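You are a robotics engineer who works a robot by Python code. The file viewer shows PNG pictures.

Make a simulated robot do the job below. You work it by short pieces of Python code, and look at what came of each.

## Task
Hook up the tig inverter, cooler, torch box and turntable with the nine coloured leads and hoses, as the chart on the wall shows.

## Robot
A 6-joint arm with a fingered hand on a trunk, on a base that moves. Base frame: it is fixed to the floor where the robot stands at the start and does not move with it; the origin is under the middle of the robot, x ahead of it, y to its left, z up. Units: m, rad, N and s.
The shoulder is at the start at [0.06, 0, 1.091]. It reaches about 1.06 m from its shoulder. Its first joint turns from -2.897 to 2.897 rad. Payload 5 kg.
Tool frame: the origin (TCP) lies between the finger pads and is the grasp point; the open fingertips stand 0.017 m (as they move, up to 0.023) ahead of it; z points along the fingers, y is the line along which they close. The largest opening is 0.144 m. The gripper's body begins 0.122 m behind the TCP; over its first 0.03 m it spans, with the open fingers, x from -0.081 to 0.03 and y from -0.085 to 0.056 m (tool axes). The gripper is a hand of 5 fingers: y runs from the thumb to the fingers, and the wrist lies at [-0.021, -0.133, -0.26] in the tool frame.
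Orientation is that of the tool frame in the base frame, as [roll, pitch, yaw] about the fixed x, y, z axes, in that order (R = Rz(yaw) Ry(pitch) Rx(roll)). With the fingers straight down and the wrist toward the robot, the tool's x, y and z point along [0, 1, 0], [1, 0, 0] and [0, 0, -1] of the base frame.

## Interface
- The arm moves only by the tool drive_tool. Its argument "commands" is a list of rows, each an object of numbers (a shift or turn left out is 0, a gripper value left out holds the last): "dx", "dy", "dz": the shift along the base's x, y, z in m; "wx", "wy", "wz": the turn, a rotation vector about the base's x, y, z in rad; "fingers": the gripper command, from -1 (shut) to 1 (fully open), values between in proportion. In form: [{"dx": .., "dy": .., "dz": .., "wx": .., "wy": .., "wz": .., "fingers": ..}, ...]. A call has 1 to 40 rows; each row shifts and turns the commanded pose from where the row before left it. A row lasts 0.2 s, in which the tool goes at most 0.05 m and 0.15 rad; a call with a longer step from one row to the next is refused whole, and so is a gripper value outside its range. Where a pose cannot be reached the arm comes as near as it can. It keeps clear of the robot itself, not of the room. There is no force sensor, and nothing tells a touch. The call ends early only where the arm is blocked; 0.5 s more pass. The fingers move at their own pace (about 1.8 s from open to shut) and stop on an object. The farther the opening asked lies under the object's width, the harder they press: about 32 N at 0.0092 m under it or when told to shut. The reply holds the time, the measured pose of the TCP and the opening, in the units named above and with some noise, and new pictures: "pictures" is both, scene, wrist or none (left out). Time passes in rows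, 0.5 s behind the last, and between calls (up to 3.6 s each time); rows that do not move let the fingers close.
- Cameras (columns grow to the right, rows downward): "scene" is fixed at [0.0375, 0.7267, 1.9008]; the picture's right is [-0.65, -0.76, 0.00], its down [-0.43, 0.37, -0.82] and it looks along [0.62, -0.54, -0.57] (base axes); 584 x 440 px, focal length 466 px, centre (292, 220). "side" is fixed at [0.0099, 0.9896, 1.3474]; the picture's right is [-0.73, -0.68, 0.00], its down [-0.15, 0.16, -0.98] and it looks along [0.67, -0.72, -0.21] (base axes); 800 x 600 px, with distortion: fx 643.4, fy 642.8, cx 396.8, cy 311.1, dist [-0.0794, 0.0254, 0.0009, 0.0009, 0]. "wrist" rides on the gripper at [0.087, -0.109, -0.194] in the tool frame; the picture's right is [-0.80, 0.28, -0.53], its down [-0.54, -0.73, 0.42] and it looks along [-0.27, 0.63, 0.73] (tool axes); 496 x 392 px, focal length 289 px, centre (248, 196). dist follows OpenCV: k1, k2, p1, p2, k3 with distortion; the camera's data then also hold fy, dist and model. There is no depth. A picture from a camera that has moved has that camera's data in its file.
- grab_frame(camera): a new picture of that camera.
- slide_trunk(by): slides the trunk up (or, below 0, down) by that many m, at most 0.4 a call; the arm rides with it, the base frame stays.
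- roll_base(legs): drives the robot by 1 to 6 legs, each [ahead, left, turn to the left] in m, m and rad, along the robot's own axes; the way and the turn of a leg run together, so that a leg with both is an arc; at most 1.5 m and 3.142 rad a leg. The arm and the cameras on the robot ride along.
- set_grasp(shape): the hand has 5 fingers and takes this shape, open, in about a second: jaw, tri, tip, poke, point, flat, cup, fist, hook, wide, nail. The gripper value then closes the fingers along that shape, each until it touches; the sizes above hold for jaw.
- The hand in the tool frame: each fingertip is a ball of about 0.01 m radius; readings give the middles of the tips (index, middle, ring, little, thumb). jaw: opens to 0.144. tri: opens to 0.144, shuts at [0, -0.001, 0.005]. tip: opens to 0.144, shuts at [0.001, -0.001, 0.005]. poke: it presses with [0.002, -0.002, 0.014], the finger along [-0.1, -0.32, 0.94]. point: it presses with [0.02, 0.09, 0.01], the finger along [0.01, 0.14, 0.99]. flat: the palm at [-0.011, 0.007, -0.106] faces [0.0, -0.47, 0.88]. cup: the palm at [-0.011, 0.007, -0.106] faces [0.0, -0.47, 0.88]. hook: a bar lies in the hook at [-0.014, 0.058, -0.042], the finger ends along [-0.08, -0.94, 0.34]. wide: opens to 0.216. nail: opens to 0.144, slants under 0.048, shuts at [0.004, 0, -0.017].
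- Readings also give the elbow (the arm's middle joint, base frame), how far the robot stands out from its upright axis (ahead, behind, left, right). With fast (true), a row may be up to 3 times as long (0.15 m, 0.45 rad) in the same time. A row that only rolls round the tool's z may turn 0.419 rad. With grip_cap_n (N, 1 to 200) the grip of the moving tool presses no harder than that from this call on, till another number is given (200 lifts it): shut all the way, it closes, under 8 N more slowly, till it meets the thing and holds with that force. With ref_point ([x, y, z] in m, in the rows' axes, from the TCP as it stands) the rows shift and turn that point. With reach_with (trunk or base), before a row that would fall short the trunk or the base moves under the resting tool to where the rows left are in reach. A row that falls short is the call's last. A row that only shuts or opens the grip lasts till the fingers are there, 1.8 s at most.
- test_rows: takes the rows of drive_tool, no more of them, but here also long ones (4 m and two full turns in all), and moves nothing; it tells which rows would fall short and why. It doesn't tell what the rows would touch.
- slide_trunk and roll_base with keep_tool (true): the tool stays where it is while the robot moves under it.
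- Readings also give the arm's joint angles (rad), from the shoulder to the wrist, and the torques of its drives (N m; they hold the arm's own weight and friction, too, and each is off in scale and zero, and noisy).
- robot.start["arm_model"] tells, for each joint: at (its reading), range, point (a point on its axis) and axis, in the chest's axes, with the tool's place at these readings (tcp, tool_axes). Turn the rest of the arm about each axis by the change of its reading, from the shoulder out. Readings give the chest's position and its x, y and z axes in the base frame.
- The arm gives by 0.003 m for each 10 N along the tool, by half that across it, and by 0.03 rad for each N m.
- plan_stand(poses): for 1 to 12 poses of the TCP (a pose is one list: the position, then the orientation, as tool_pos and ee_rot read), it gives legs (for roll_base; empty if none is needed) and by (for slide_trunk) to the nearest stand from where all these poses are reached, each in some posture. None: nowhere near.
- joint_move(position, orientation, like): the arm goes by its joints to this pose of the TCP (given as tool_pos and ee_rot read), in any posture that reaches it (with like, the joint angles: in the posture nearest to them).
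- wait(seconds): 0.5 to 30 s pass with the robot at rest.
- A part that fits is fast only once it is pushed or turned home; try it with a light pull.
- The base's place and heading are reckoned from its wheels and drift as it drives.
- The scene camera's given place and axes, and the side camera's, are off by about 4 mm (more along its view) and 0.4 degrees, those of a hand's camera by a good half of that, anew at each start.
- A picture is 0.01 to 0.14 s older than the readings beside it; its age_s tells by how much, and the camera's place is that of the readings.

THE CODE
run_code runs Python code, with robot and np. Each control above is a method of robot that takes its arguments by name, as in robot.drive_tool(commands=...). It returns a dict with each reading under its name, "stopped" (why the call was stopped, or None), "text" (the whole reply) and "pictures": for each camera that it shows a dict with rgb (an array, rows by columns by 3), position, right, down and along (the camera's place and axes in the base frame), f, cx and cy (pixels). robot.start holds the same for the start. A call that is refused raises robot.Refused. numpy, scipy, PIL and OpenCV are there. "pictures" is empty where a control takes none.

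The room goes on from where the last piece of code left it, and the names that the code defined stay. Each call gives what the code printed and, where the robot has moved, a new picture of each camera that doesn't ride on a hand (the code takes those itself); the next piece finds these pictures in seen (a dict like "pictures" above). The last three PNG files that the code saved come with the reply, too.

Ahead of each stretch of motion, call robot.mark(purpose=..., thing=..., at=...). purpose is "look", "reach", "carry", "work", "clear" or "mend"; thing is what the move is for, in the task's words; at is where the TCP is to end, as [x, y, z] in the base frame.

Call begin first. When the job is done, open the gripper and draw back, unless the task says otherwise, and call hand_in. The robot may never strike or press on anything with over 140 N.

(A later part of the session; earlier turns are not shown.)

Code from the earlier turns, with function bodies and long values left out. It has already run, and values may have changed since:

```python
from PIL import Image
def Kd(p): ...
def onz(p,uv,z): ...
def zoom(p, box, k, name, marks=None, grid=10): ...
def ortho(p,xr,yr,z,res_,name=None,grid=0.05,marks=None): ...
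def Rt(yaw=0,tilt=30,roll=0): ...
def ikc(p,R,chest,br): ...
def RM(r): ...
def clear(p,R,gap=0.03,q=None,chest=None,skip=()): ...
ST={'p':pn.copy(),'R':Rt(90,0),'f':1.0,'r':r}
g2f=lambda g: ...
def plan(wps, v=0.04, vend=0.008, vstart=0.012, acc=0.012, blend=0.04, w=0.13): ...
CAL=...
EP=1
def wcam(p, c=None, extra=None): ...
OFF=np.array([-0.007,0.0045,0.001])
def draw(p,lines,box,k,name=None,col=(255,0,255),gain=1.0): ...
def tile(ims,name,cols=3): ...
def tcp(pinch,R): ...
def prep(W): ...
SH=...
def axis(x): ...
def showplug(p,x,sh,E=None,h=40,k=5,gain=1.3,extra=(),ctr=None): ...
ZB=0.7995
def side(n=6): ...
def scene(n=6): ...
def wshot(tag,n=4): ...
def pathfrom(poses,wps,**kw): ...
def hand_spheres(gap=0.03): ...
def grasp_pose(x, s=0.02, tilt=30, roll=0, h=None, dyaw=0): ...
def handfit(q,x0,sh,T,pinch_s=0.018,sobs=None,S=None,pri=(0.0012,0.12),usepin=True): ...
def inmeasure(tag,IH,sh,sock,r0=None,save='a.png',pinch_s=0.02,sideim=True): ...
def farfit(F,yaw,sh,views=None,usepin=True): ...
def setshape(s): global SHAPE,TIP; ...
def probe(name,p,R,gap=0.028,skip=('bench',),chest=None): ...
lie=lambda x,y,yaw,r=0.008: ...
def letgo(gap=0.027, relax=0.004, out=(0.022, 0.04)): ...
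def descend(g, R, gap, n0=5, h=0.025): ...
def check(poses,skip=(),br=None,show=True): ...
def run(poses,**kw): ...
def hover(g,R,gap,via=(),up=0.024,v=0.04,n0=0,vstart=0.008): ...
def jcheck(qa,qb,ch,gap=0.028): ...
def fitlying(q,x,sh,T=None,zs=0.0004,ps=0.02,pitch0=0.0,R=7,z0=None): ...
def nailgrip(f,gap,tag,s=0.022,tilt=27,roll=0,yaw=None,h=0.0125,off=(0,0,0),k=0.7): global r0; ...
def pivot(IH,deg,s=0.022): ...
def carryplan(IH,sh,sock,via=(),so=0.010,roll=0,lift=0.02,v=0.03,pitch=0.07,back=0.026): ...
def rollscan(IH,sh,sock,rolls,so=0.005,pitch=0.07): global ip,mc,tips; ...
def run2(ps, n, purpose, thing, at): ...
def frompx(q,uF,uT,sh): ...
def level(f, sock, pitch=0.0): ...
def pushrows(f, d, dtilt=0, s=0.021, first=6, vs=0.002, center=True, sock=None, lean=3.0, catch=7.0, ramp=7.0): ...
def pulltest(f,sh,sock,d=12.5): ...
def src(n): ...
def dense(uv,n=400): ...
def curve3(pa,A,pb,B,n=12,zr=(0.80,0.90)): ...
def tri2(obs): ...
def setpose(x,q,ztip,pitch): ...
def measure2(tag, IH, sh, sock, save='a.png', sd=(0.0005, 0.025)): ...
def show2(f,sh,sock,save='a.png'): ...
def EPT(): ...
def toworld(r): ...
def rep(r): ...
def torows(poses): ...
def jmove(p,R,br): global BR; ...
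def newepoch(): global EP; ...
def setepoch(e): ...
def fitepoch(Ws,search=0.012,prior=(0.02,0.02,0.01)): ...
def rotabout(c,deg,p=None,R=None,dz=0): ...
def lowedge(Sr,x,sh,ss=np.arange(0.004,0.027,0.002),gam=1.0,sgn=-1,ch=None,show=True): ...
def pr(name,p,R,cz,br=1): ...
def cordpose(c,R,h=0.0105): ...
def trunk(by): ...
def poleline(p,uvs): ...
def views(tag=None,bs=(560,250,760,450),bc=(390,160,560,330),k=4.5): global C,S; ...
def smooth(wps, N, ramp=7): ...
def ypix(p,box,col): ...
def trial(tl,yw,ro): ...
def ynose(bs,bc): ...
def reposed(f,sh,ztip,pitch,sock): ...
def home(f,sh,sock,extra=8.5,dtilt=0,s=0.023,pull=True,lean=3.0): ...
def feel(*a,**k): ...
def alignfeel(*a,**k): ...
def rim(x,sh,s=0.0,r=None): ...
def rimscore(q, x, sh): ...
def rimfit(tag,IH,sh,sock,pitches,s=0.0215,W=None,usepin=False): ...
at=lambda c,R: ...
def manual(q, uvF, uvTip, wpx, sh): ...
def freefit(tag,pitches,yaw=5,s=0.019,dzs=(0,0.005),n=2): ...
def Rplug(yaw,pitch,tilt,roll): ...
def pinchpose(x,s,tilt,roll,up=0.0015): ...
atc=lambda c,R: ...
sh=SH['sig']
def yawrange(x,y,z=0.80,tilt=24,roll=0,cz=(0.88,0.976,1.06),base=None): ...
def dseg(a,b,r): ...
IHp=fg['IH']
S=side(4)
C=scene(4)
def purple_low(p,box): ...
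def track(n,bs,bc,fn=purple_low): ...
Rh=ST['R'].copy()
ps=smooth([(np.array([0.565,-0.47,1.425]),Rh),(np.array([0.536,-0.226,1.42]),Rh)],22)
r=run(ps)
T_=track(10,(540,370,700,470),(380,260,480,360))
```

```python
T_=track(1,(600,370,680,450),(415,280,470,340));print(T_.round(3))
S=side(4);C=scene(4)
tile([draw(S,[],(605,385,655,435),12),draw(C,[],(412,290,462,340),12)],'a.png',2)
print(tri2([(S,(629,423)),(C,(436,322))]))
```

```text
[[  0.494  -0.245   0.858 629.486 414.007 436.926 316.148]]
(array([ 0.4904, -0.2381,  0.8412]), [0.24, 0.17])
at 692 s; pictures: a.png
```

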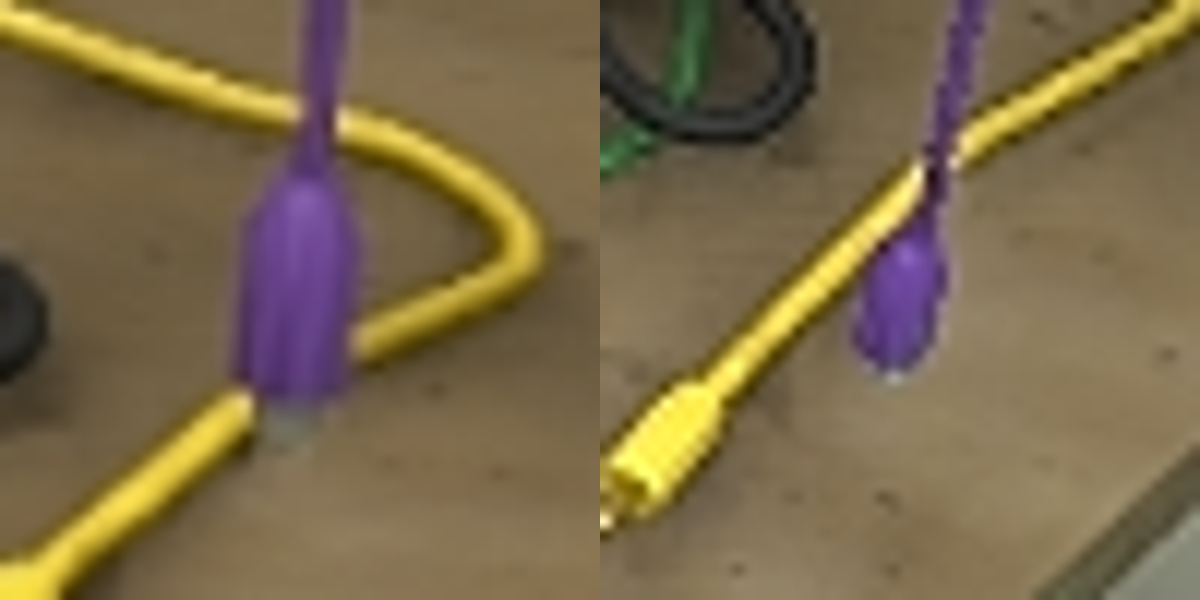

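```python
tailT=IHp[0]-IHp[1]*sh['lb']
def fromQ(Q,yw,ti,back=0.015,ro=0):
    R=Rt(yw,ti,ro);hd=np.array([np.cos(np.radians(yw)),np.sin(np.radians(yw)),0]);return np.array(Q)+hd*back-R@tailT,R
print(ST['p']+ST['R']@tailT)
QQ=[((0.499,-0.260,1.3715),18,56),((0.499,-0.36,1.337),12,55),((0.497,-0.46,1.305),0,52),((0.495,-0.575,1.23),-20,46),((0.495,-0.67,1.11),-42,36),((0.503,-0.74,1.01),-54,26),((0.53,-0.785,0.91),-58,15)]
wps=[fromQ(*q) for q in QQ]
xe=np.r_[0.565+0.038*np.cos(np.radians(-55)),-0.808+0.038*np.sin(np.radians(-55)),ZB+0.0097,np.radians(-55),0]
ge,Re=grasp_pose(xe,s=0.0195,tilt=4,roll=0,h=0.0115,dyaw=2)
ps=plan([wps[0]+(None,0.015),wps[1]+(None,0.022),wps[2]+(None,0.03),wps[3]],v=0.03,vstart=0.006,vend=0.01,acc=0.006)
ps2=pathfrom(ps,wps[4:]+[(ge+[-0.006,0.006,0.03],Re),(ge,Re,None,0.01)],v=0.035,vstart=0.008,vend=0.004)
check(ps2,skip=('bench',));print(len(ps),len(ps2),[w[0].round(3) for w in wps],ge)
```

```text
[ 0.516  -0.2313  1.416 ]
rows 38 clear (0.1001, 'screen', 3, 37) J4 -1.74..-1.10 J5 1.60..1.99 J6 1.63..2.04 elbow 1.38..1.95 maxstep 0.09
19 38 [array([ 0.533, -0.25 ,  1.376]), array([ 0.534, -0.354,  1.341]), array([ 0.533, -0.461,  1.308]), array([ 0.528, -0.588,  1.23 ]), array([ 0.521, -0.695,  1.107]), array([ 0.523, -0.769,  1.003]), array([ 0.547, -0.814,  0.899])] [ 0.5752 -0.821   0.7965]
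at 692 s; pictures: none, as the robot has not moved
```

```python
QQ[0]=((0.506,-0.257,1.3715),18,56);QQ[1]=((0.504,-0.36,1.337),12,55);QQ[2]=((0.50,-0.46,1.305),0,52)
wps=[fromQ(*q) for q in QQ]
ps=plan([wps[0]+(None,0.015),wps[1]+(None,0.022),wps[2]+(None,0.03),wps[3]],v=0.03,vstart=0.006,vend=0.008,acc=0.006)
r=run(ps)
S=side(4);C=scene(4);ortho(C,(0.40,0.75),(-0.9,-0.1),ZB+0.006,0.0007,'a.png');zoom(S,(560,200,800,480),4,'b.png',grid=20)
```

```text
t 697.2 pos [0.527, -0.5915, 1.2294] err mm [-1.5 -3.1 -1. ] rot err [-0.008 -0.002  0.002] gap 0.0129 stopped None
at 697 s; pictures: scene, side, a.png, b.png
```

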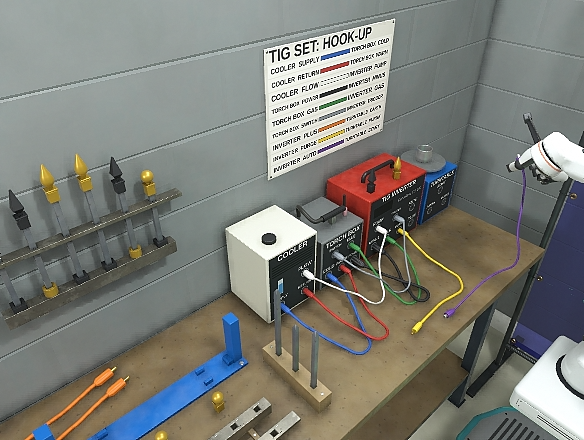

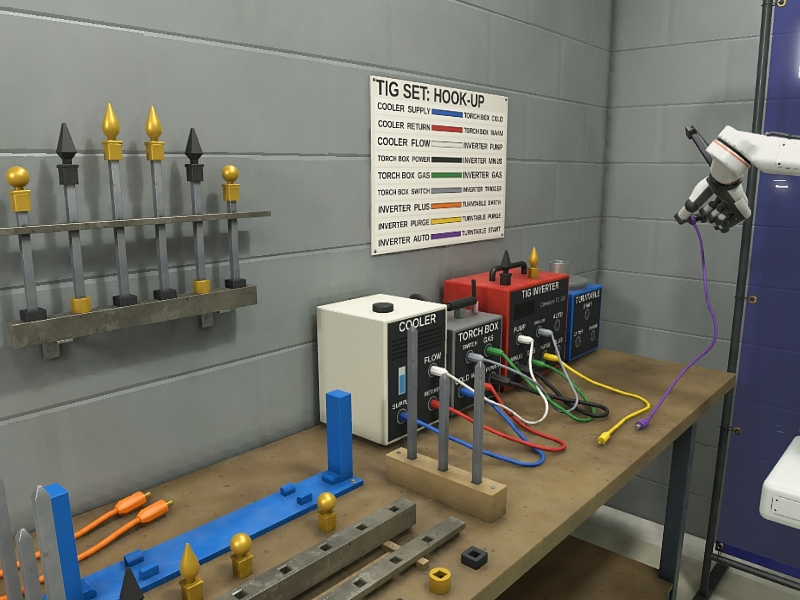

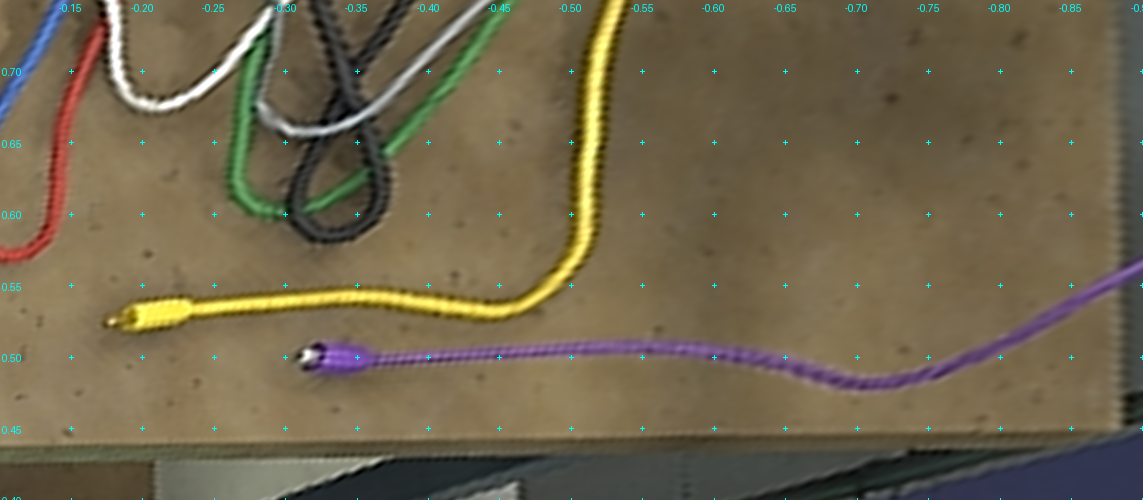

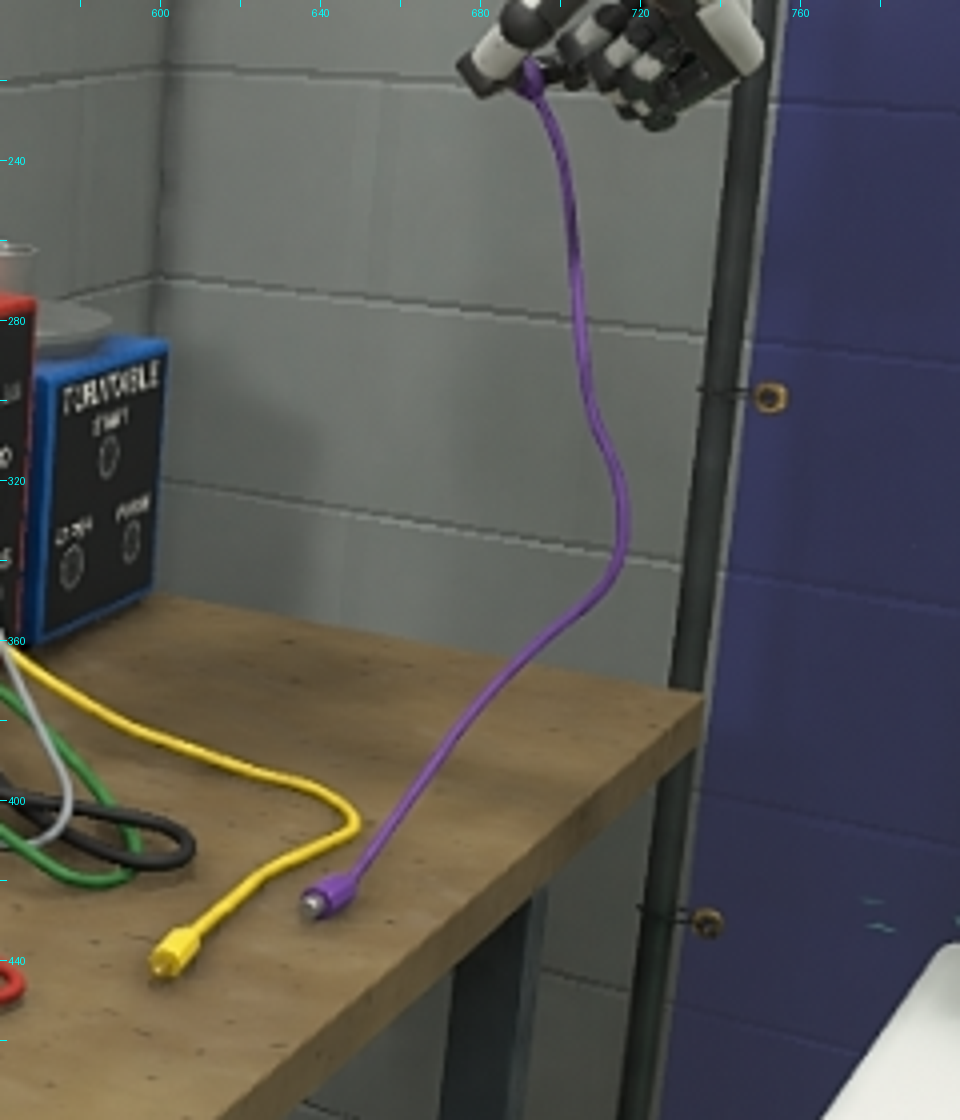

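```python
QQ=[((0.505,-0.68,1.11),-35,37),((0.515,-0.76,1.01),-45,28),((0.548,-0.815,0.91),-40,17)]
wps=[fromQ(*q) for q in QQ]
yw=-25;xe=np.r_[0.60+0.038*np.cos(np.radians(yw)),-0.823+0.038*np.sin(np.radians(yw)),ZB+0.0097,np.radians(yw),0]
ge,Re=grasp_pose(xe,s=0.0195,tilt=4,roll=0,h=0.0115,dyaw=2)
ps=plan(wps+[(ge+[-0.012,0.0,0.035],Rt(yw-3,7,0)),(ge+[0,0,0.004],Re,None,0.01)],v=0.03,vstart=0.006,vend=0.004,acc=0.007)
check(ps,skip=('bench',));print(len(ps),ge)
r=run(ps)
W=wshot('p1_down');Image.fromarray(W['rgb']).resize((992,784),Image.BICUBIC).save('c.png')
S=side(4);C=scene(4);ortho(C,(0.40,0.75),(-0.9,-0.1),ZB+0.006,0.0007,'a.png');zoom(S,(560,280,800,480),4,'b.png',grid=20)
```

```text
rows 23 clear (0.087, 'screen', 3, 15) J4 -1.44..-1.10 J5 1.20..1.66 J6 1.63..2.03 elbow 1.59..1.97 maxstep 0.08
23 [ 0.6154 -0.8291  0.7965]
t 702.9 pos [0.6151, -0.8294, 0.7999] err mm [-0.3 -0.3 -0.6] rot err [ 0.003 -0.002  0.001] gap 0.0129 stopped None
at 703 s; pictures: scene, side, c.png, a.png, b.png
```

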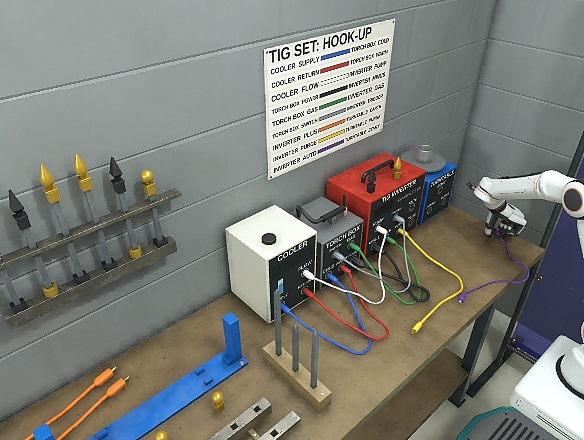

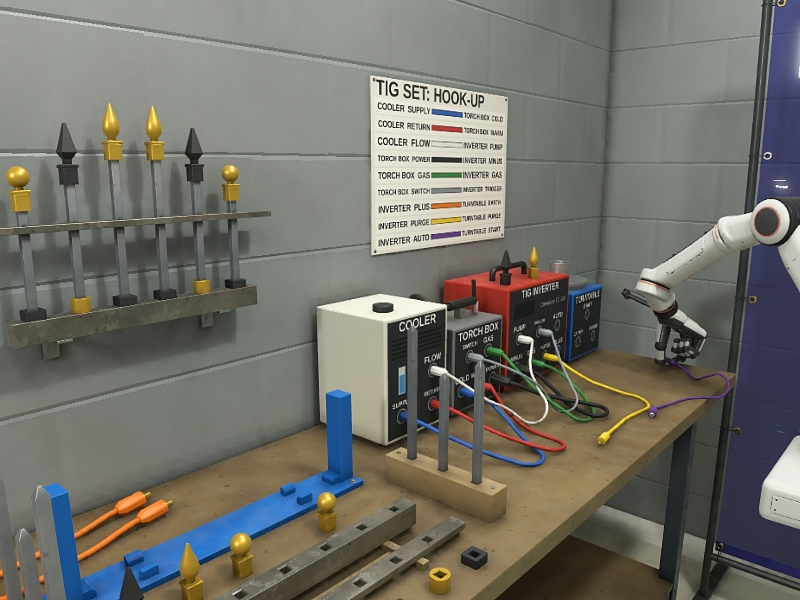

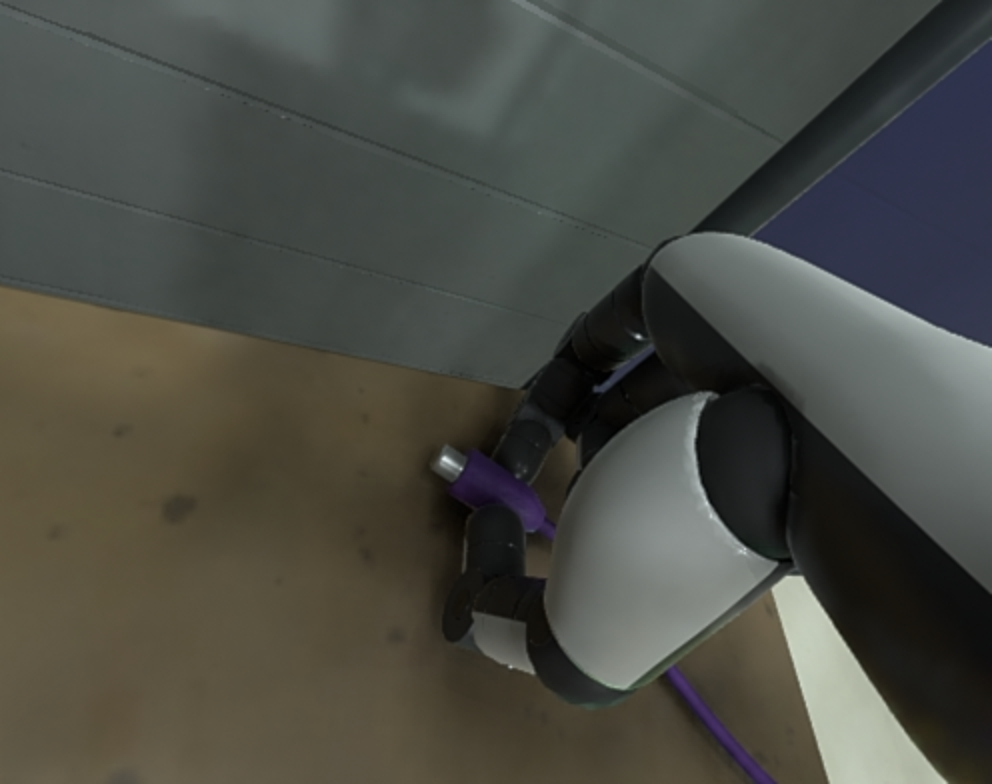

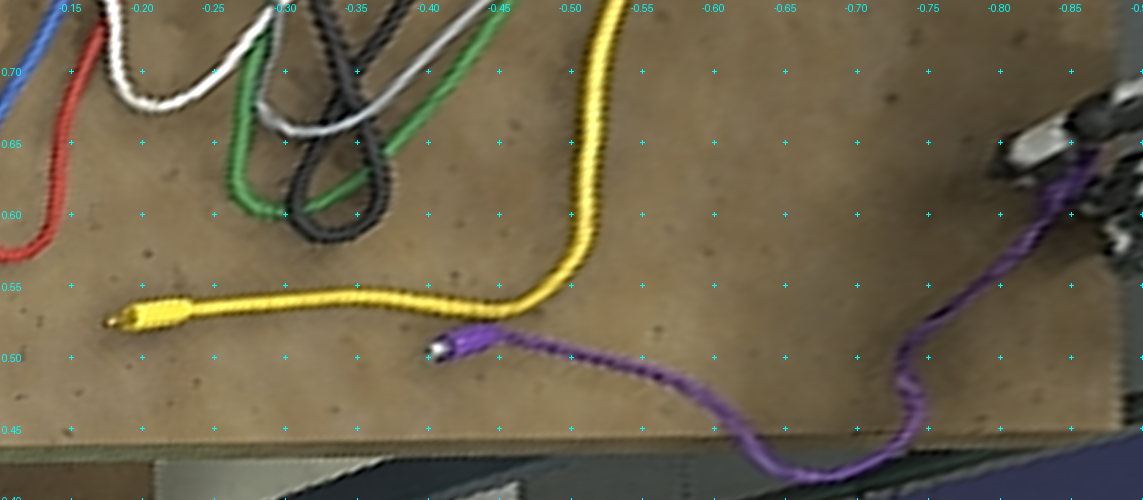

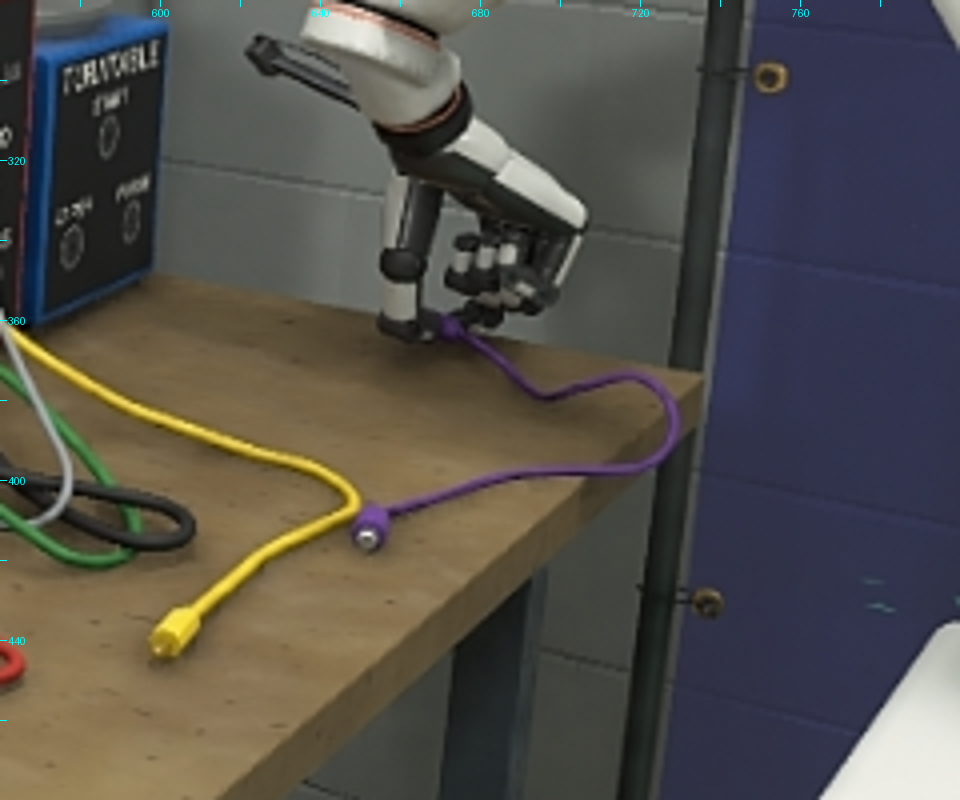

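```python
yw=-58;xe=np.r_[0.632+0.0195*np.cos(np.radians(yw)),-0.820+0.0195*np.sin(np.radians(yw)),ZB+0.0097,np.radians(yw),0]
ge,Re=grasp_pose(xe,s=0.0195,tilt=2,roll=0,h=0.0115,dyaw=0)
ps=plan([((ST['p']+ge)/2+[0,0,0.008],Rt(-41,3,0)),(ge+[0,0,0.002],Re,None,0.01)],v=0.015,vstart=0.006,vend=0.004,w=0.09)
check(ps,skip=('bench',));r=run(ps)
S=side(4);C=scene(4);ortho(C,(0.40,0.75),(-0.9,-0.1),ZB+0.006,0.0007,'a.png');zoom(S,(560,280,800,480),4,'b.png',grid=20)
```

```text
rows 9 clear (0.0585, 'turn', 64, 8) J4 -1.15..-1.10 J5 1.28..1.87 J6 1.64..1.68 elbow 1.11..1.55 maxstep 0.10
t 705.2 pos [0.6304, -0.8181, 0.7956] err mm [-1.1 -0.7 -2.9] rot err [-0.001  0.006  0.004] gap 0.0127 stopped None
at 705 s; pictures: scene, side, a.png, b.png
```

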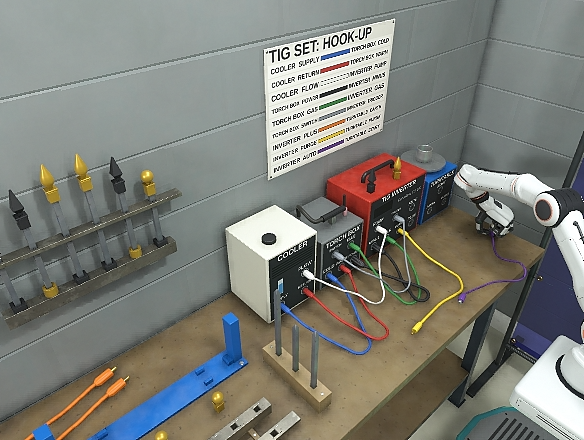

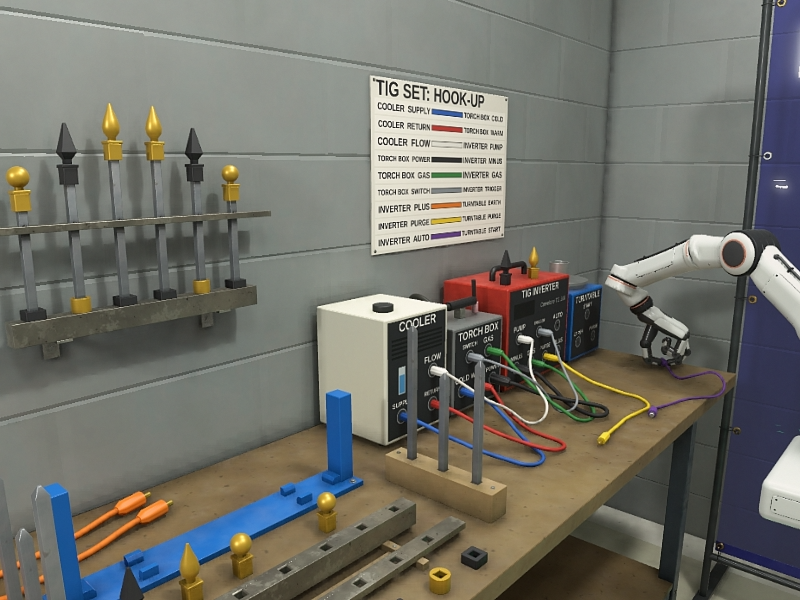

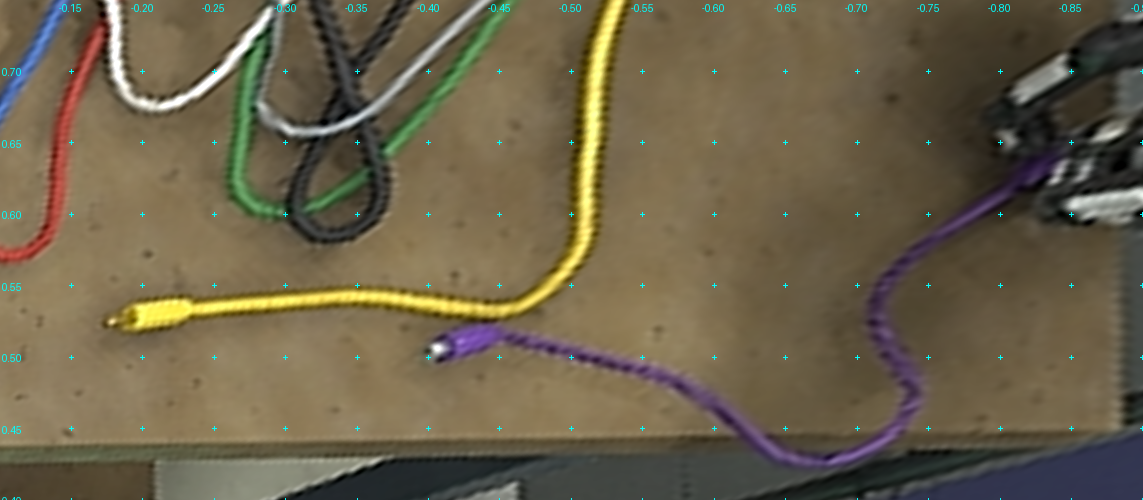

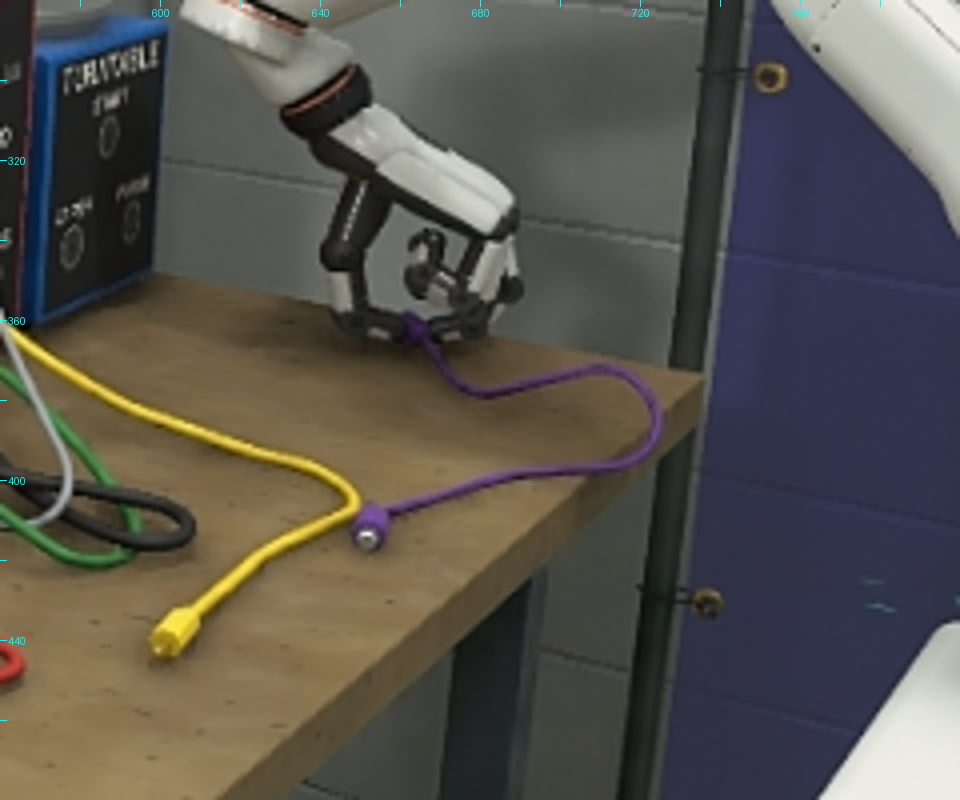

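```python
S=side(10);C=scene(10)
shw=SH['weld']
fa=farfit((0.935,0.558),-78,shw);fb=farfit((0.986,0.571),-78,shw);tile(fa['ims']+fb['ims'],'a.png',4)
setshape('tip')
xo=fa['x'].copy()
def gp_rev(x,s,tilt,roll,h=0.014,dyaw=0):
    R=Rt(np.degrees(x[3])+180+dyaw,tilt,roll);c=x[:3]-axis(x)*s;p=tcp(c,R);p[2]=ZB+h-(R@np.array([0,-0.02,0.004]))[2];return p,R
for ti,ro in((0,0),(0,-10),(-10,0),(-10,-10),(10,0),(10,-10)):
    g,R=gp_rev(xo,0.028,ti,ro)
    for bx,by in((0.047,0.25),(0.047,0.35),(0.09,0.25),(0.09,0.35),(0.047,0.45)):
        o=[]
        for cz in(0.976,1.08,1.17):
            ch=np.array([bx+0.003,by,cz]);q=ikc(g,R,ch,1)
            o.append('none' if q is None else 'el %.2f J4 %.2f J5 %.2f J6 %.2f %s'%(q[3],q[4],q[5],q[6],clear(g-OFF,R,0.036,q,ch-OFF,('bench',))))
        print(ti,ro,(bx,by),' | '.join(o))
setshape('nail')
```

```text
[ 0.9331  0.5596  0.8118 -1.3982 -0.0038] yaw -80.1 [0.27, 0.24]
[ 0.9874  0.5722  0.8118 -1.3808 -0.    ] yaw -79.1 [0.24, 0.18]
0 0 (0.047, 0.25) el 0.54 J4 -0.44 J5 0.97 J6 0.05 (0.0314, 'wall', 35) | el 0.64 J4 -0.42 J5 0.76 J6 0.17 (0.0314, 'wall', 35) | el 0.56 J4 -0.43 J5 0.66 J6 0.23 (0.0314, 'wall', 35)
0 0 (0.047, 0.35) el 0.89 J4 -0.30 J5 0.77 J6 -0.04 (0.0314, 'wall', 35) | el 0.94 J4 -0.27 J5 0.57 J6 0.05 (0.0314, 'wall', 35) | el 0.89 J4 -0.27 J5 0.45 J6 0.11 (0.0314, 'wall', 35)
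0 0 (0.09, 0.25) el 0.93 J4 -0.45 J5 0.77 J6 0.20 (0.0314, 'wall', 35) | el 0.98 J4 -0.47 J5 0.58 J6 0.33 (0.0314, 'wall', 35) | el 0.94 J4 -0.51 J5 0.47 J6 0.45 (0.0314, 'wall', 35)
0 0 (0.09, 0.35) el 1.16 J4 -0.30 J5 0.64 J6 0.05 (0.0314, 'wall', 35) | el 1.20 J4 -0.30 J5 0.44 J6 0.16 (0.0314, 'wall', 35) | el 1.16 J4 -0.35 J5 0.31 J6 0.28 (0.0314, 'wall', 35)
0 0 (0.047, 0.45) el 1.03 J4 -0.14 J5 0.69 J6 -0.24 (0.0314, 'wall', 35) | el 1.07 J4 -0.07 J5 0.49 J6 -0.21 (0.0314, 'wall', 35) | el 1.04 J4 -0.02 J5 0.37 J6 -0.19 (0.0314, 'wall', 35)
0 -10 (0.047, 0.25) el 0.98 J4 -0.54 J5 0.53 J6 0.40 (0.0412, 'jig', 10) | el 1.00 J4 -0.69 J5 0.37 J6 0.65 (0.0412, 'jig', 10) | el 0.94 J4 -0.89 J5 0.28 J6 0.90 (0.0412, 'jig', 10)
0 -10 (0.047, 0.35) el 1.19 J4 -0.34 J5 0.38 J6 0.21 (0.0412, 'jig', 10) | el 1.21 J4 -0.51 J5 0.20 J6 0.48 (0.0412, 'jig', 10) | el 1.16 J4 -1.03 J5 0.11 J6 1.05 (0.0412, 'jig', 10)
0 -10 (0.09, 0.25) el 1.21 J4 -0.67 J5 0.44 J6 0.60 (0.0412, 'jig', 10) | el 1.24 J4 -0.96 J5 0.29 J6 0.99 (0.0412, 'jig', 10) | el 1.18 J4 -1.38 J5 0.23 J6 1.44 (0.0412, 'jig', 10)
0 -10 (0.09, 0.35) el 1.39 J4 -0.45 J5 0.29 J6 0.37 (0.0412, 'jig', 10) | el 1.41 J4 -1.00 J5 0.13 J6 1.01 (0.0412, 'jig', 10) | el 1.37 J4 -2.15 J5 0.12 J6 2.17 (0.0412, 'jig', 10)
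0 -10 (0.047, 0.45) el 1.29 J4 0.03 J5 0.32 J6 -0.22 (0.0412, 'jig', 10) | el 1.31 J4 0.25 J5 0.13 J6 -0.34 (0.0412, 'jig', 10) | el 1.27 J4 1.80 J5 0.04 J6 -1.85 (0.0412, 'jig', 10)
-10 0 (0.047, 0.25) none | el 0.45 J4 -0.68 J5 0.94 J6 0.20 (0.0333, 'wall', 35) | el 0.26 J4 -0.69 J5 0.91 J6 0.22 (0.0333, 'wall', 35)
-10 0 (0.047, 0.35) el 0.84 J4 -0.58 J5 0.85 J6 0.08 (0.0333, 'wall', 35) | el 0.89 J4 -0.62 J5 0.66 J6 0.24 (0.0333, 'wall', 35) | el 0.85 J4 -0.67 J5 0.56 J6 0.37 (0.0333, 'wall', 35)
-10 0 (0.09, 0.25) el 0.83 J4 -0.71 J5 0.92 J6 0.25 (0.0333, 'wall', 35) | el 0.89 J4 -0.75 J5 0.74 J6 0.43 (0.0333, 'wall', 35) | el 0.84 J4 -0.81 J5 0.65 J6 0.56 (0.0333, 'wall', 35)
-10 0 (0.09, 0.35) el 1.12 J4 -0.62 J5 0.73 J6 0.22 (0.0333, 'wall', 35) | el 1.16 J4 -0.71 J5 0.55 J6 0.42 (0.0333, 'wall', 35) | el 1.12 J4 -0.83 J5 0.44 J6 0.62 (0.0333, 'wall', 35)
-10 0 (0.047, 0.45) el 1.03 J4 -0.46 J5 0.71 J6 -0.04 (0.0333, 'wall', 35) | el 1.08 J4 -0.50 J5 0.52 J6 0.12 (0.0333, 'wall', 35) | el 1.04 J4 -0.58 J5 0.40 J6 0.27 (0.0333, 'wall', 35)
-10 -10 (0.047, 0.25) el 0.89 J4 -0.85 J5 0.70 J6 0.51 (0.0399, 'jig', 10) | el 0.91 J4 -0.99 J5 0.57 J6 0.75 (0.0399, 'jig', 10) | el 0.84 J4 -1.12 J5 0.50 J6 0.93 (0.0399, 'jig', 10)
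-10 -10 (0.047, 0.35) el 1.15 J4 -0.80 J5 0.51 J6 0.51 (0.0399, 'jig', 10) | el 1.17 J4 -1.06 J5 0.38 J6 0.86 (0.0399, 'jig', 10) | el 1.12 J4 -1.36 J5 0.32 J6 1.20 (0.0399, 'jig', 10)
-10 -10 (0.09, 0.25) el 1.14 J4 -0.96 J5 0.63 J6 0.70 (0.0399, 'jig', 10) | el 1.16 J4 -1.18 J5 0.51 J6 1.01 (0.0399, 'jig', 10) | el 1.10 J4 -1.38 J5 0.46 J6 1.26 (0.0399, 'jig', 10)
-10 -10 (0.09, 0.35) el 1.36 J4 -0.94 J5 0.45 J6 0.71 (0.0399, 'jig', 10) | el 1.38 J4 -1.34 J5 0.34 J6 1.18 (0.0399, 'jig', 10) | el 1.33 J4 -1.72 J5 0.33 J6 1.59 (0.0399, 'jig', 10)
-10 -10 (0.047, 0.45) el 1.30 J4 -0.64 J5 0.36 J6 0.35 (0.0399, 'jig', 10) | el 1.32 J4 -1.07 J5 0.22 J6 0.87 (0.0399, 'jig', 10) | el 1.27 J4 -1.70 J5 0.19 J6 1.52 (0.0399, 'jig', 10)
10 0 (0.047, 0.25) el 0.67 J4 -0.17 J5 0.84 J6 -0.02 (0.0298, 'wall', 35) | el 0.74 J4 -0.10 J5 0.64 J6 0.02 (0.0298, 'wall', 35) | el 0.66 J4 -0.06 J5 0.54 J6 0.03 (0.0298, 'wall', 35)
10 0 (0.047, 0.35) el 0.92 J4 0.01 J5 0.73 J6 -0.22 (0.0298, 'wall', 35) | el 0.96 J4 0.12 J5 0.54 J6 -0.24 (0.0298, 'wall', 35) | el 0.91 J4 0.22 J5 0.43 J6 -0.28 (0.0298, 'wall', 35)
10 0 (0.09, 0.25) el 1.01 J4 -0.13 J5 0.66 J6 0.05 (0.0298, 'wall', 35) | el 1.05 J4 -0.06 J5 0.47 J6 0.08 (0.0298, 'wall', 35) | el 1.00 J4 -0.01 J5 0.35 J6 0.09 (0.0298, 'wall', 35)
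10 0 (0.09, 0.35) el 1.18 J4 0.07 J5 0.60 J6 -0.20 (0.0298, 'wall', 35) | el 1.22 J4 0.22 J5 0.41 J6 -0.26 (0.0298, 'wall', 35) | el 1.18 J4 0.39 J5 0.29 J6 -0.38 (0.0298, 'wall', 35)
10 0 (0.047, 0.45) el 1.01 J4 0.16 J5 0.73 J6 -0.45 (0.0298, 'wall', 35) | el 1.05 J4 0.32 J5 0.55 J6 -0.53 (0.0298, 'wall', 35) | el 1.01 J4 0.46 J5 0.44 J6 -0.63 (0.0298, 'wall', 35)
10 -10 (0.047, 0.25) el 1.04 J4 -0.08 J5 0.41 J6 0.10 (0.0389, 'wall', 35) | el 1.06 J4 -0.02 J5 0.23 J6 0.13 (0.0389, 'wall', 35) | el 0.99 J4 0.04 J5 0.12 J6 0.13 (0.0389, 'wall', 35)
10 -10 (0.047, 0.35) el 1.20 J4 0.28 J5 0.36 J6 -0.31 (0.0389, 'wall', 35) | el 1.22 J4 0.66 J5 0.20 J6 -0.62 (0.0389, 'wall', 35) | el 1.16 J4 1.33 J5 0.13 J6 -1.26 (0.0389, 'wall', 35)
10 -10 (0.09, 0.25) el 1.27 J4 -0.11 J5 0.30 J6 0.20 (0.0389, 'wall', 35) | el 1.28 J4 -0.13 J5 0.11 J6 0.32 (0.0389, 'wall', 35) | el 1.23 J4 -2.60 J5 0.02 J6 2.83 (0.0389, 'wall', 35)
10 -10 (0.09, 0.35) el 1.41 J4 0.40 J5 0.26 J6 -0.38 (0.0389, 'wall', 35) | el 1.42 J4 1.24 J5 0.12 J6 -1.16 (0.0389, 'wall', 35) | el 1.37 J4 2.24 J5 0.15 J6 -2.18 (0.0389, 'wall', 35)
10 -10 (0.047, 0.45) el 1.27 J4 0.58 J5 0.41 J6 -0.73 (0.0389, 'wall', 35) | el 1.29 J4 1.03 J5 0.29 J6 -1.14 (0.0389, 'wall', 35) | el 1.23 J4 1.49 J5 0.25 J6 -1.59 (0.0389, 'wall', 35)
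at 705 s; pictures: a.png
```

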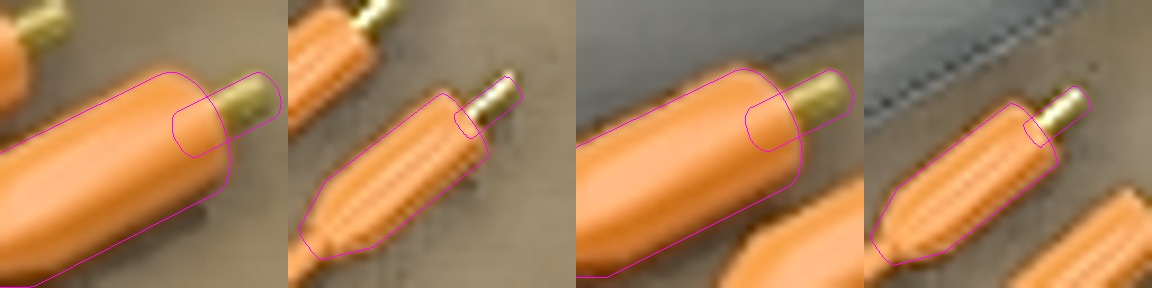

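```python
p0=ST['p'].copy();R0_=ST['R'].copy()
ps=[(p0-[0,0,0.001],R0_,g2f(0.018)),(p0-[0,0,0.001],R0_,g2f(0.032))]
pT=np.array([0.64,-0.335,1.20]);RT=Rt(62,8,-5)
ps=pathfrom(ps,[(p0+[0,0,0.03],R0_,0.032,0.012),(np.array([0.64,-0.70,1.0]),Rt(-20,10,0),0.05),(pT,RT,0.08)],v=0.048,vstart=0.006,vend=0.01,w=0.145,blend=0.08)
b_,qs=check(ps[3:]);print(len(ps),qs[:,1].min())
robot.mark(purpose='clear',thing='purple lead laid on the front strip',at=[round(float(v),3) for v in ps[5][0]])
r=run2(ps,6,'reach','orange lead behind the fence jig',[0.929,0.587,0.817])
S=side(4);C=scene(4);ortho(C,(0.40,0.75),(-0.9,-0.1),ZB+0.006,0.0007,'a.png');print(r['text'])
```

```text
rows 19 clear (0.0249, 'bench', 8, 0) J4 -1.17..-0.83 J5 1.35..1.93 J6 0.51..1.64 elbow 1.10..1.73 maxstep 0.12
22 -0.16054763197928423
t 707.8 pos [0.6314, -0.8051, 0.8457] err mm [-1.  -0.3 -1.2] rot err [-0.003 -0.001 -0.002] gap 0.0336 stopped None
t 711.4 pos [0.639, -0.3336, 1.2002] err mm [-1.   1.4  0.2] rot err [-0.004 -0.002  0.001] gap 0.0788 stopped None
time: 711.4
tool_pos: [0.6397, -0.3302, 1.2002]
ee_rot: [3.05, -0.136, 1.095]
finger_gap: 0.0788
shape: nail
fingertips: [[0.0001, 0.0496, 0.006], [-0.0137, -0.0062, -0.0677], [-0.0346, -0.0096, -0.0777], [-0.0518, -0.0123, -0.088], [0.0005, -0.0507, 0.0036]]
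joint angles: [-0.297, -0.145, 0.0, 1.539, -0.836, 1.351, 0.51]
joint torques: [0.09, -18.19, 0.08, -16.77, -1.64, -2.18, 0.03]
elbow: [0.094, -0.4272, 1.3306]
joints allow a turn about the tool's z of: [1.222, -2.443]
trunk travel left (down, up): [-0.385, 0.205]
robot x, y, heading: [0.0469, -0.4234, 0.002]
stands out: [0.662, 0.319, 0.319, 0.319]
chest position: [0.0476, -0.4236, 0.9752]
chest axes: [[1.0, 0.006, -0.0006], [-0.006, 1.0, -0.0006], [0.0006, 0.0006, 1.0]]
at 711 s; pictures: scene, side, a.png
```

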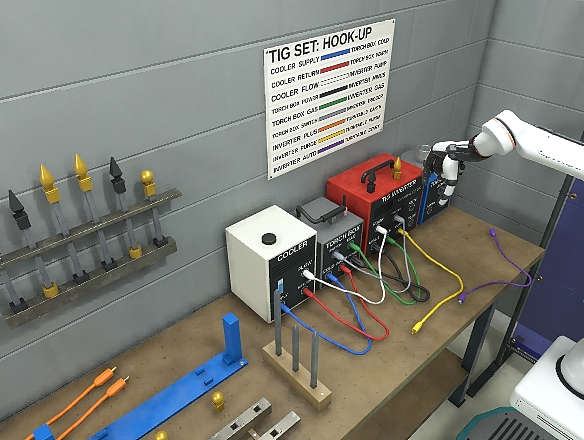

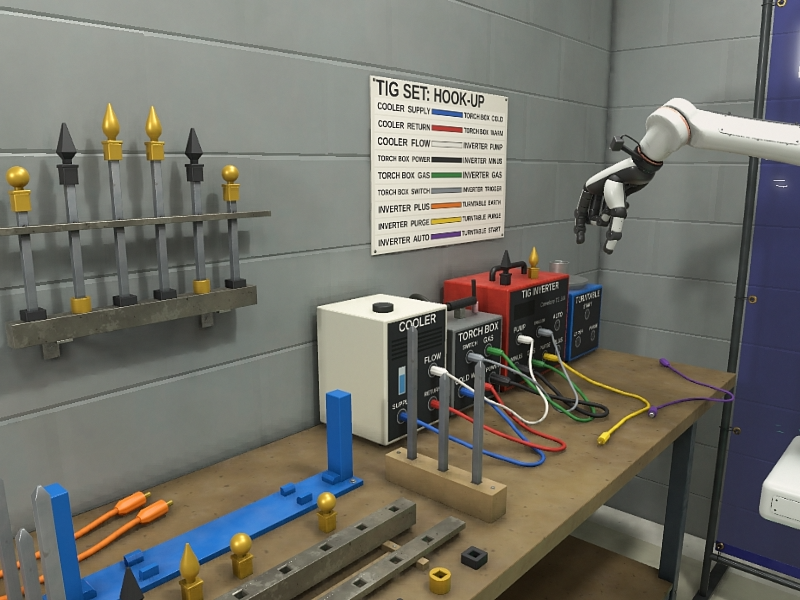

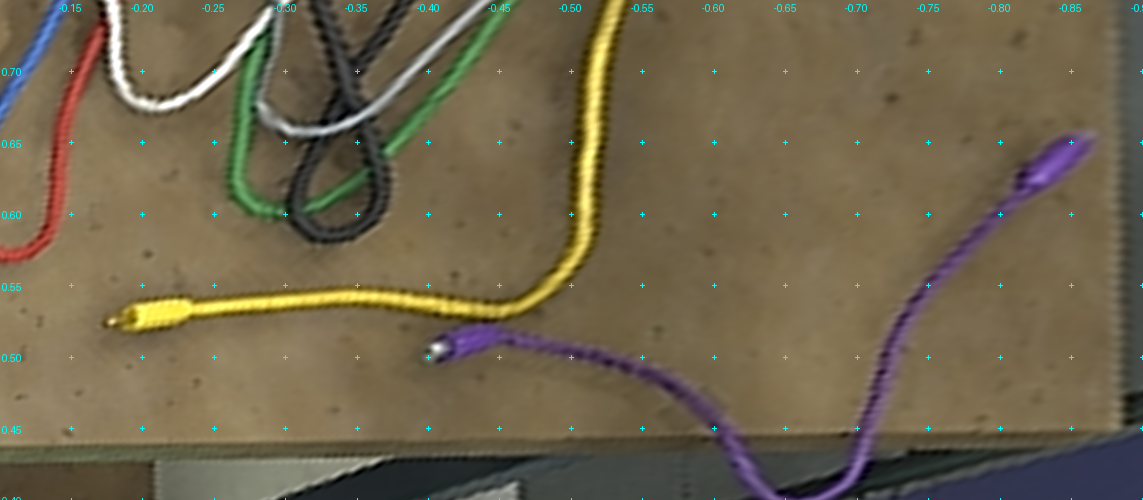

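```python
r=robot.set_grasp(shape='tip');setshape('tip');ST['f']=1.0;rep(r)
EP_right=CAL['ep'][EP].copy();print(EP_right)
r=robot.roll_base(legs=[[0.0,0.775,0.0]]);newepoch();rep(r);print(r['text'])
ST['p']=np.array(r['tool_pos']);ST['R']=RM(r)
W=wshot('left0');prep(W);Image.fromarray(W['rgb']).resize((992,784),Image.BICUBIC).save('a.png')
```

```text
t 712.3 pos [0.6385, -0.3344, 1.1999] err mm [-1.5  0.6 -0.1] rot err [ 0.    -0.004  0.   ] gap 0.1293 stopped None
[-0.001  -0.004   0.0009]
t 716.5 pos [0.6296, 0.417, 1.2003] err mm [-10.4 752.    0.3] rot err [-0.001 -0.002  0.012] gap 0.1384 stopped None
time: 716.5
tool_pos: [0.631, 0.4204, 1.2003]
ee_rot: [3.051, -0.139, 1.106]
finger_gap: 0.1384
shape: tip
fingertips: [[0.0001, 0.0809, 0.0036], [-0.0137, -0.0062, -0.0677], [-0.0346, -0.0096, -0.0777], [-0.0518, -0.0123, -0.088], [0.0002, -0.083, 0.0031]]
joint angles: [-0.295, -0.148, 0.0, 1.545, -0.834, 1.347, 0.513]
joint torques: [-0.15, -17.17, 0.08, -16.92, -1.54, -2.21, -0.05]
elbow: [0.0859, 0.3169, 1.3321]
trunk travel left (down, up): [-0.385, 0.205]
robot x, y, heading: [0.0376, 0.3218, 0.019]
stands out: [0.68, 0.319, 0.319, 0.319]
chest position: [0.0397, 0.3201, 0.976]
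chest axes: [[0.9998, 0.0194, -0.0005], [-0.0194, 0.9998, -0.0005], [0.0005, 0.0005, 1.0]]
at 717 s; pictures: scene, side, a.png
```

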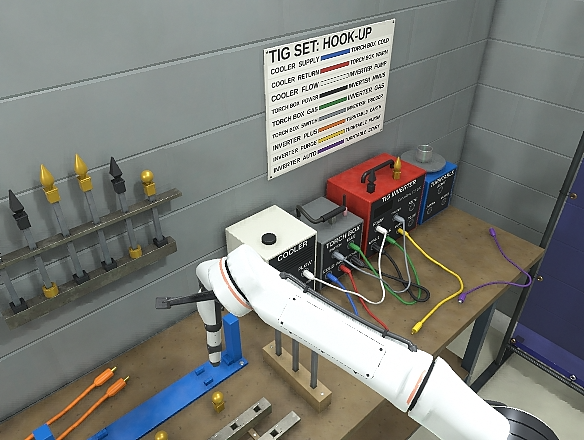

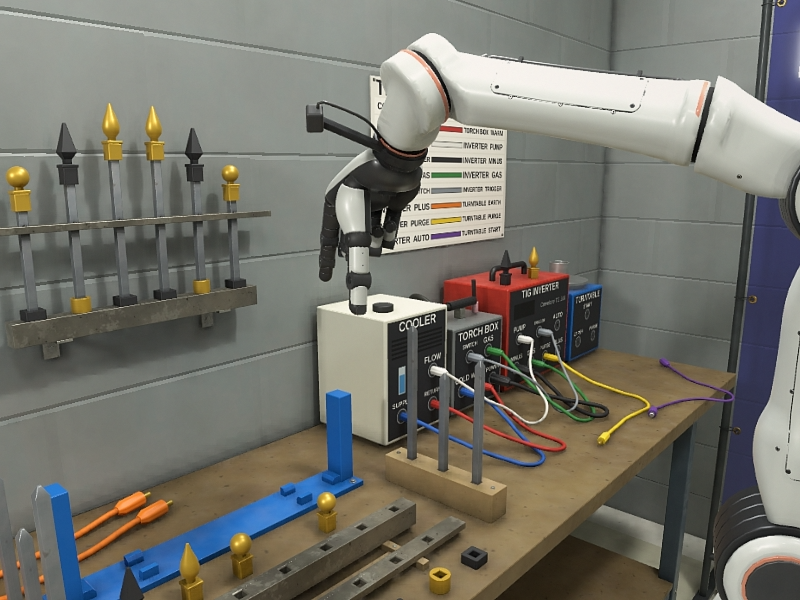

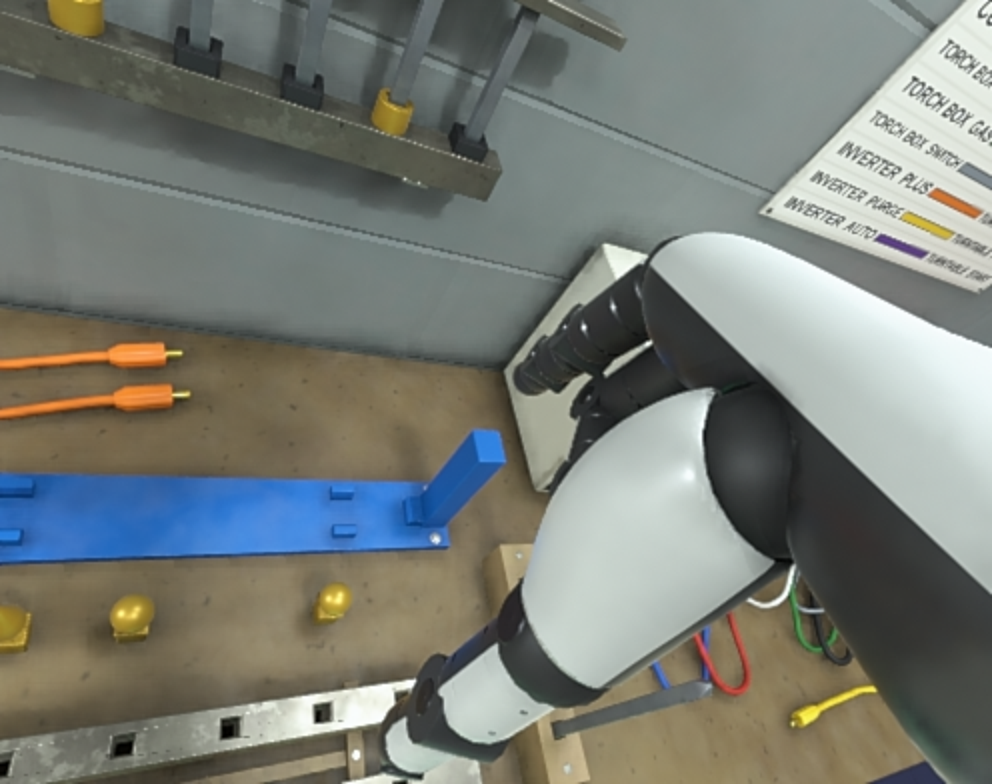

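```python
q=wcam(W);ims=[]
for ff in(fa,fb):
    h_=fitlying(q,ff['x'],shw,None,R=10);print(h_['x'].round(4),((h_['x']-ff['x'])[:3]*1e3).round(1),np.degrees(h_['x'][3]),h_['rms']);ims.append(showplug(q,h_['x'],shw,None,h=30,k=8))
tile(ims,'a.png',2)
print('yellow y1 face seen at',onz(q,(399.5,359),ZB+0.008))
print(hand_spheres(0.036).round(3)[:14])
```

```text
[ 0.9322  0.5492  0.8117 -1.3577 -0.0125] [ -1.  -10.4  -0.1] -77.78805719271602 [0.16]
[ 0.985   0.5622  0.8118 -1.3567 -0.0106] [ -2.4 -10.    0. ] -77.73195148349066 [0.14]
yellow y1 face seen at [ 0.5294 -0.2055  0.8075]
[[ 0.001  0.028  0.005  0.01 ]
 [ 0.002  0.034 -0.012  0.011]
 [ 0.004  0.041 -0.028  0.011]
 [ 0.005  0.047 -0.045  0.012]
 [ 0.005  0.047 -0.045  0.012]
 [ 0.007  0.048 -0.067  0.012]
 [ 0.01   0.049 -0.088  0.013]
 [ 0.012  0.05  -0.11   0.013]
 [ 0.    -0.028  0.004  0.01 ]
 [ 0.001 -0.029 -0.015  0.011]
 [ 0.002 -0.031 -0.033  0.012]
 [ 0.003 -0.032 -0.052  0.014]
 [ 0.004 -0.033 -0.07   0.015]
 [ 0.004 -0.033 -0.07   0.019]]
at 717 s; pictures: a.png
```

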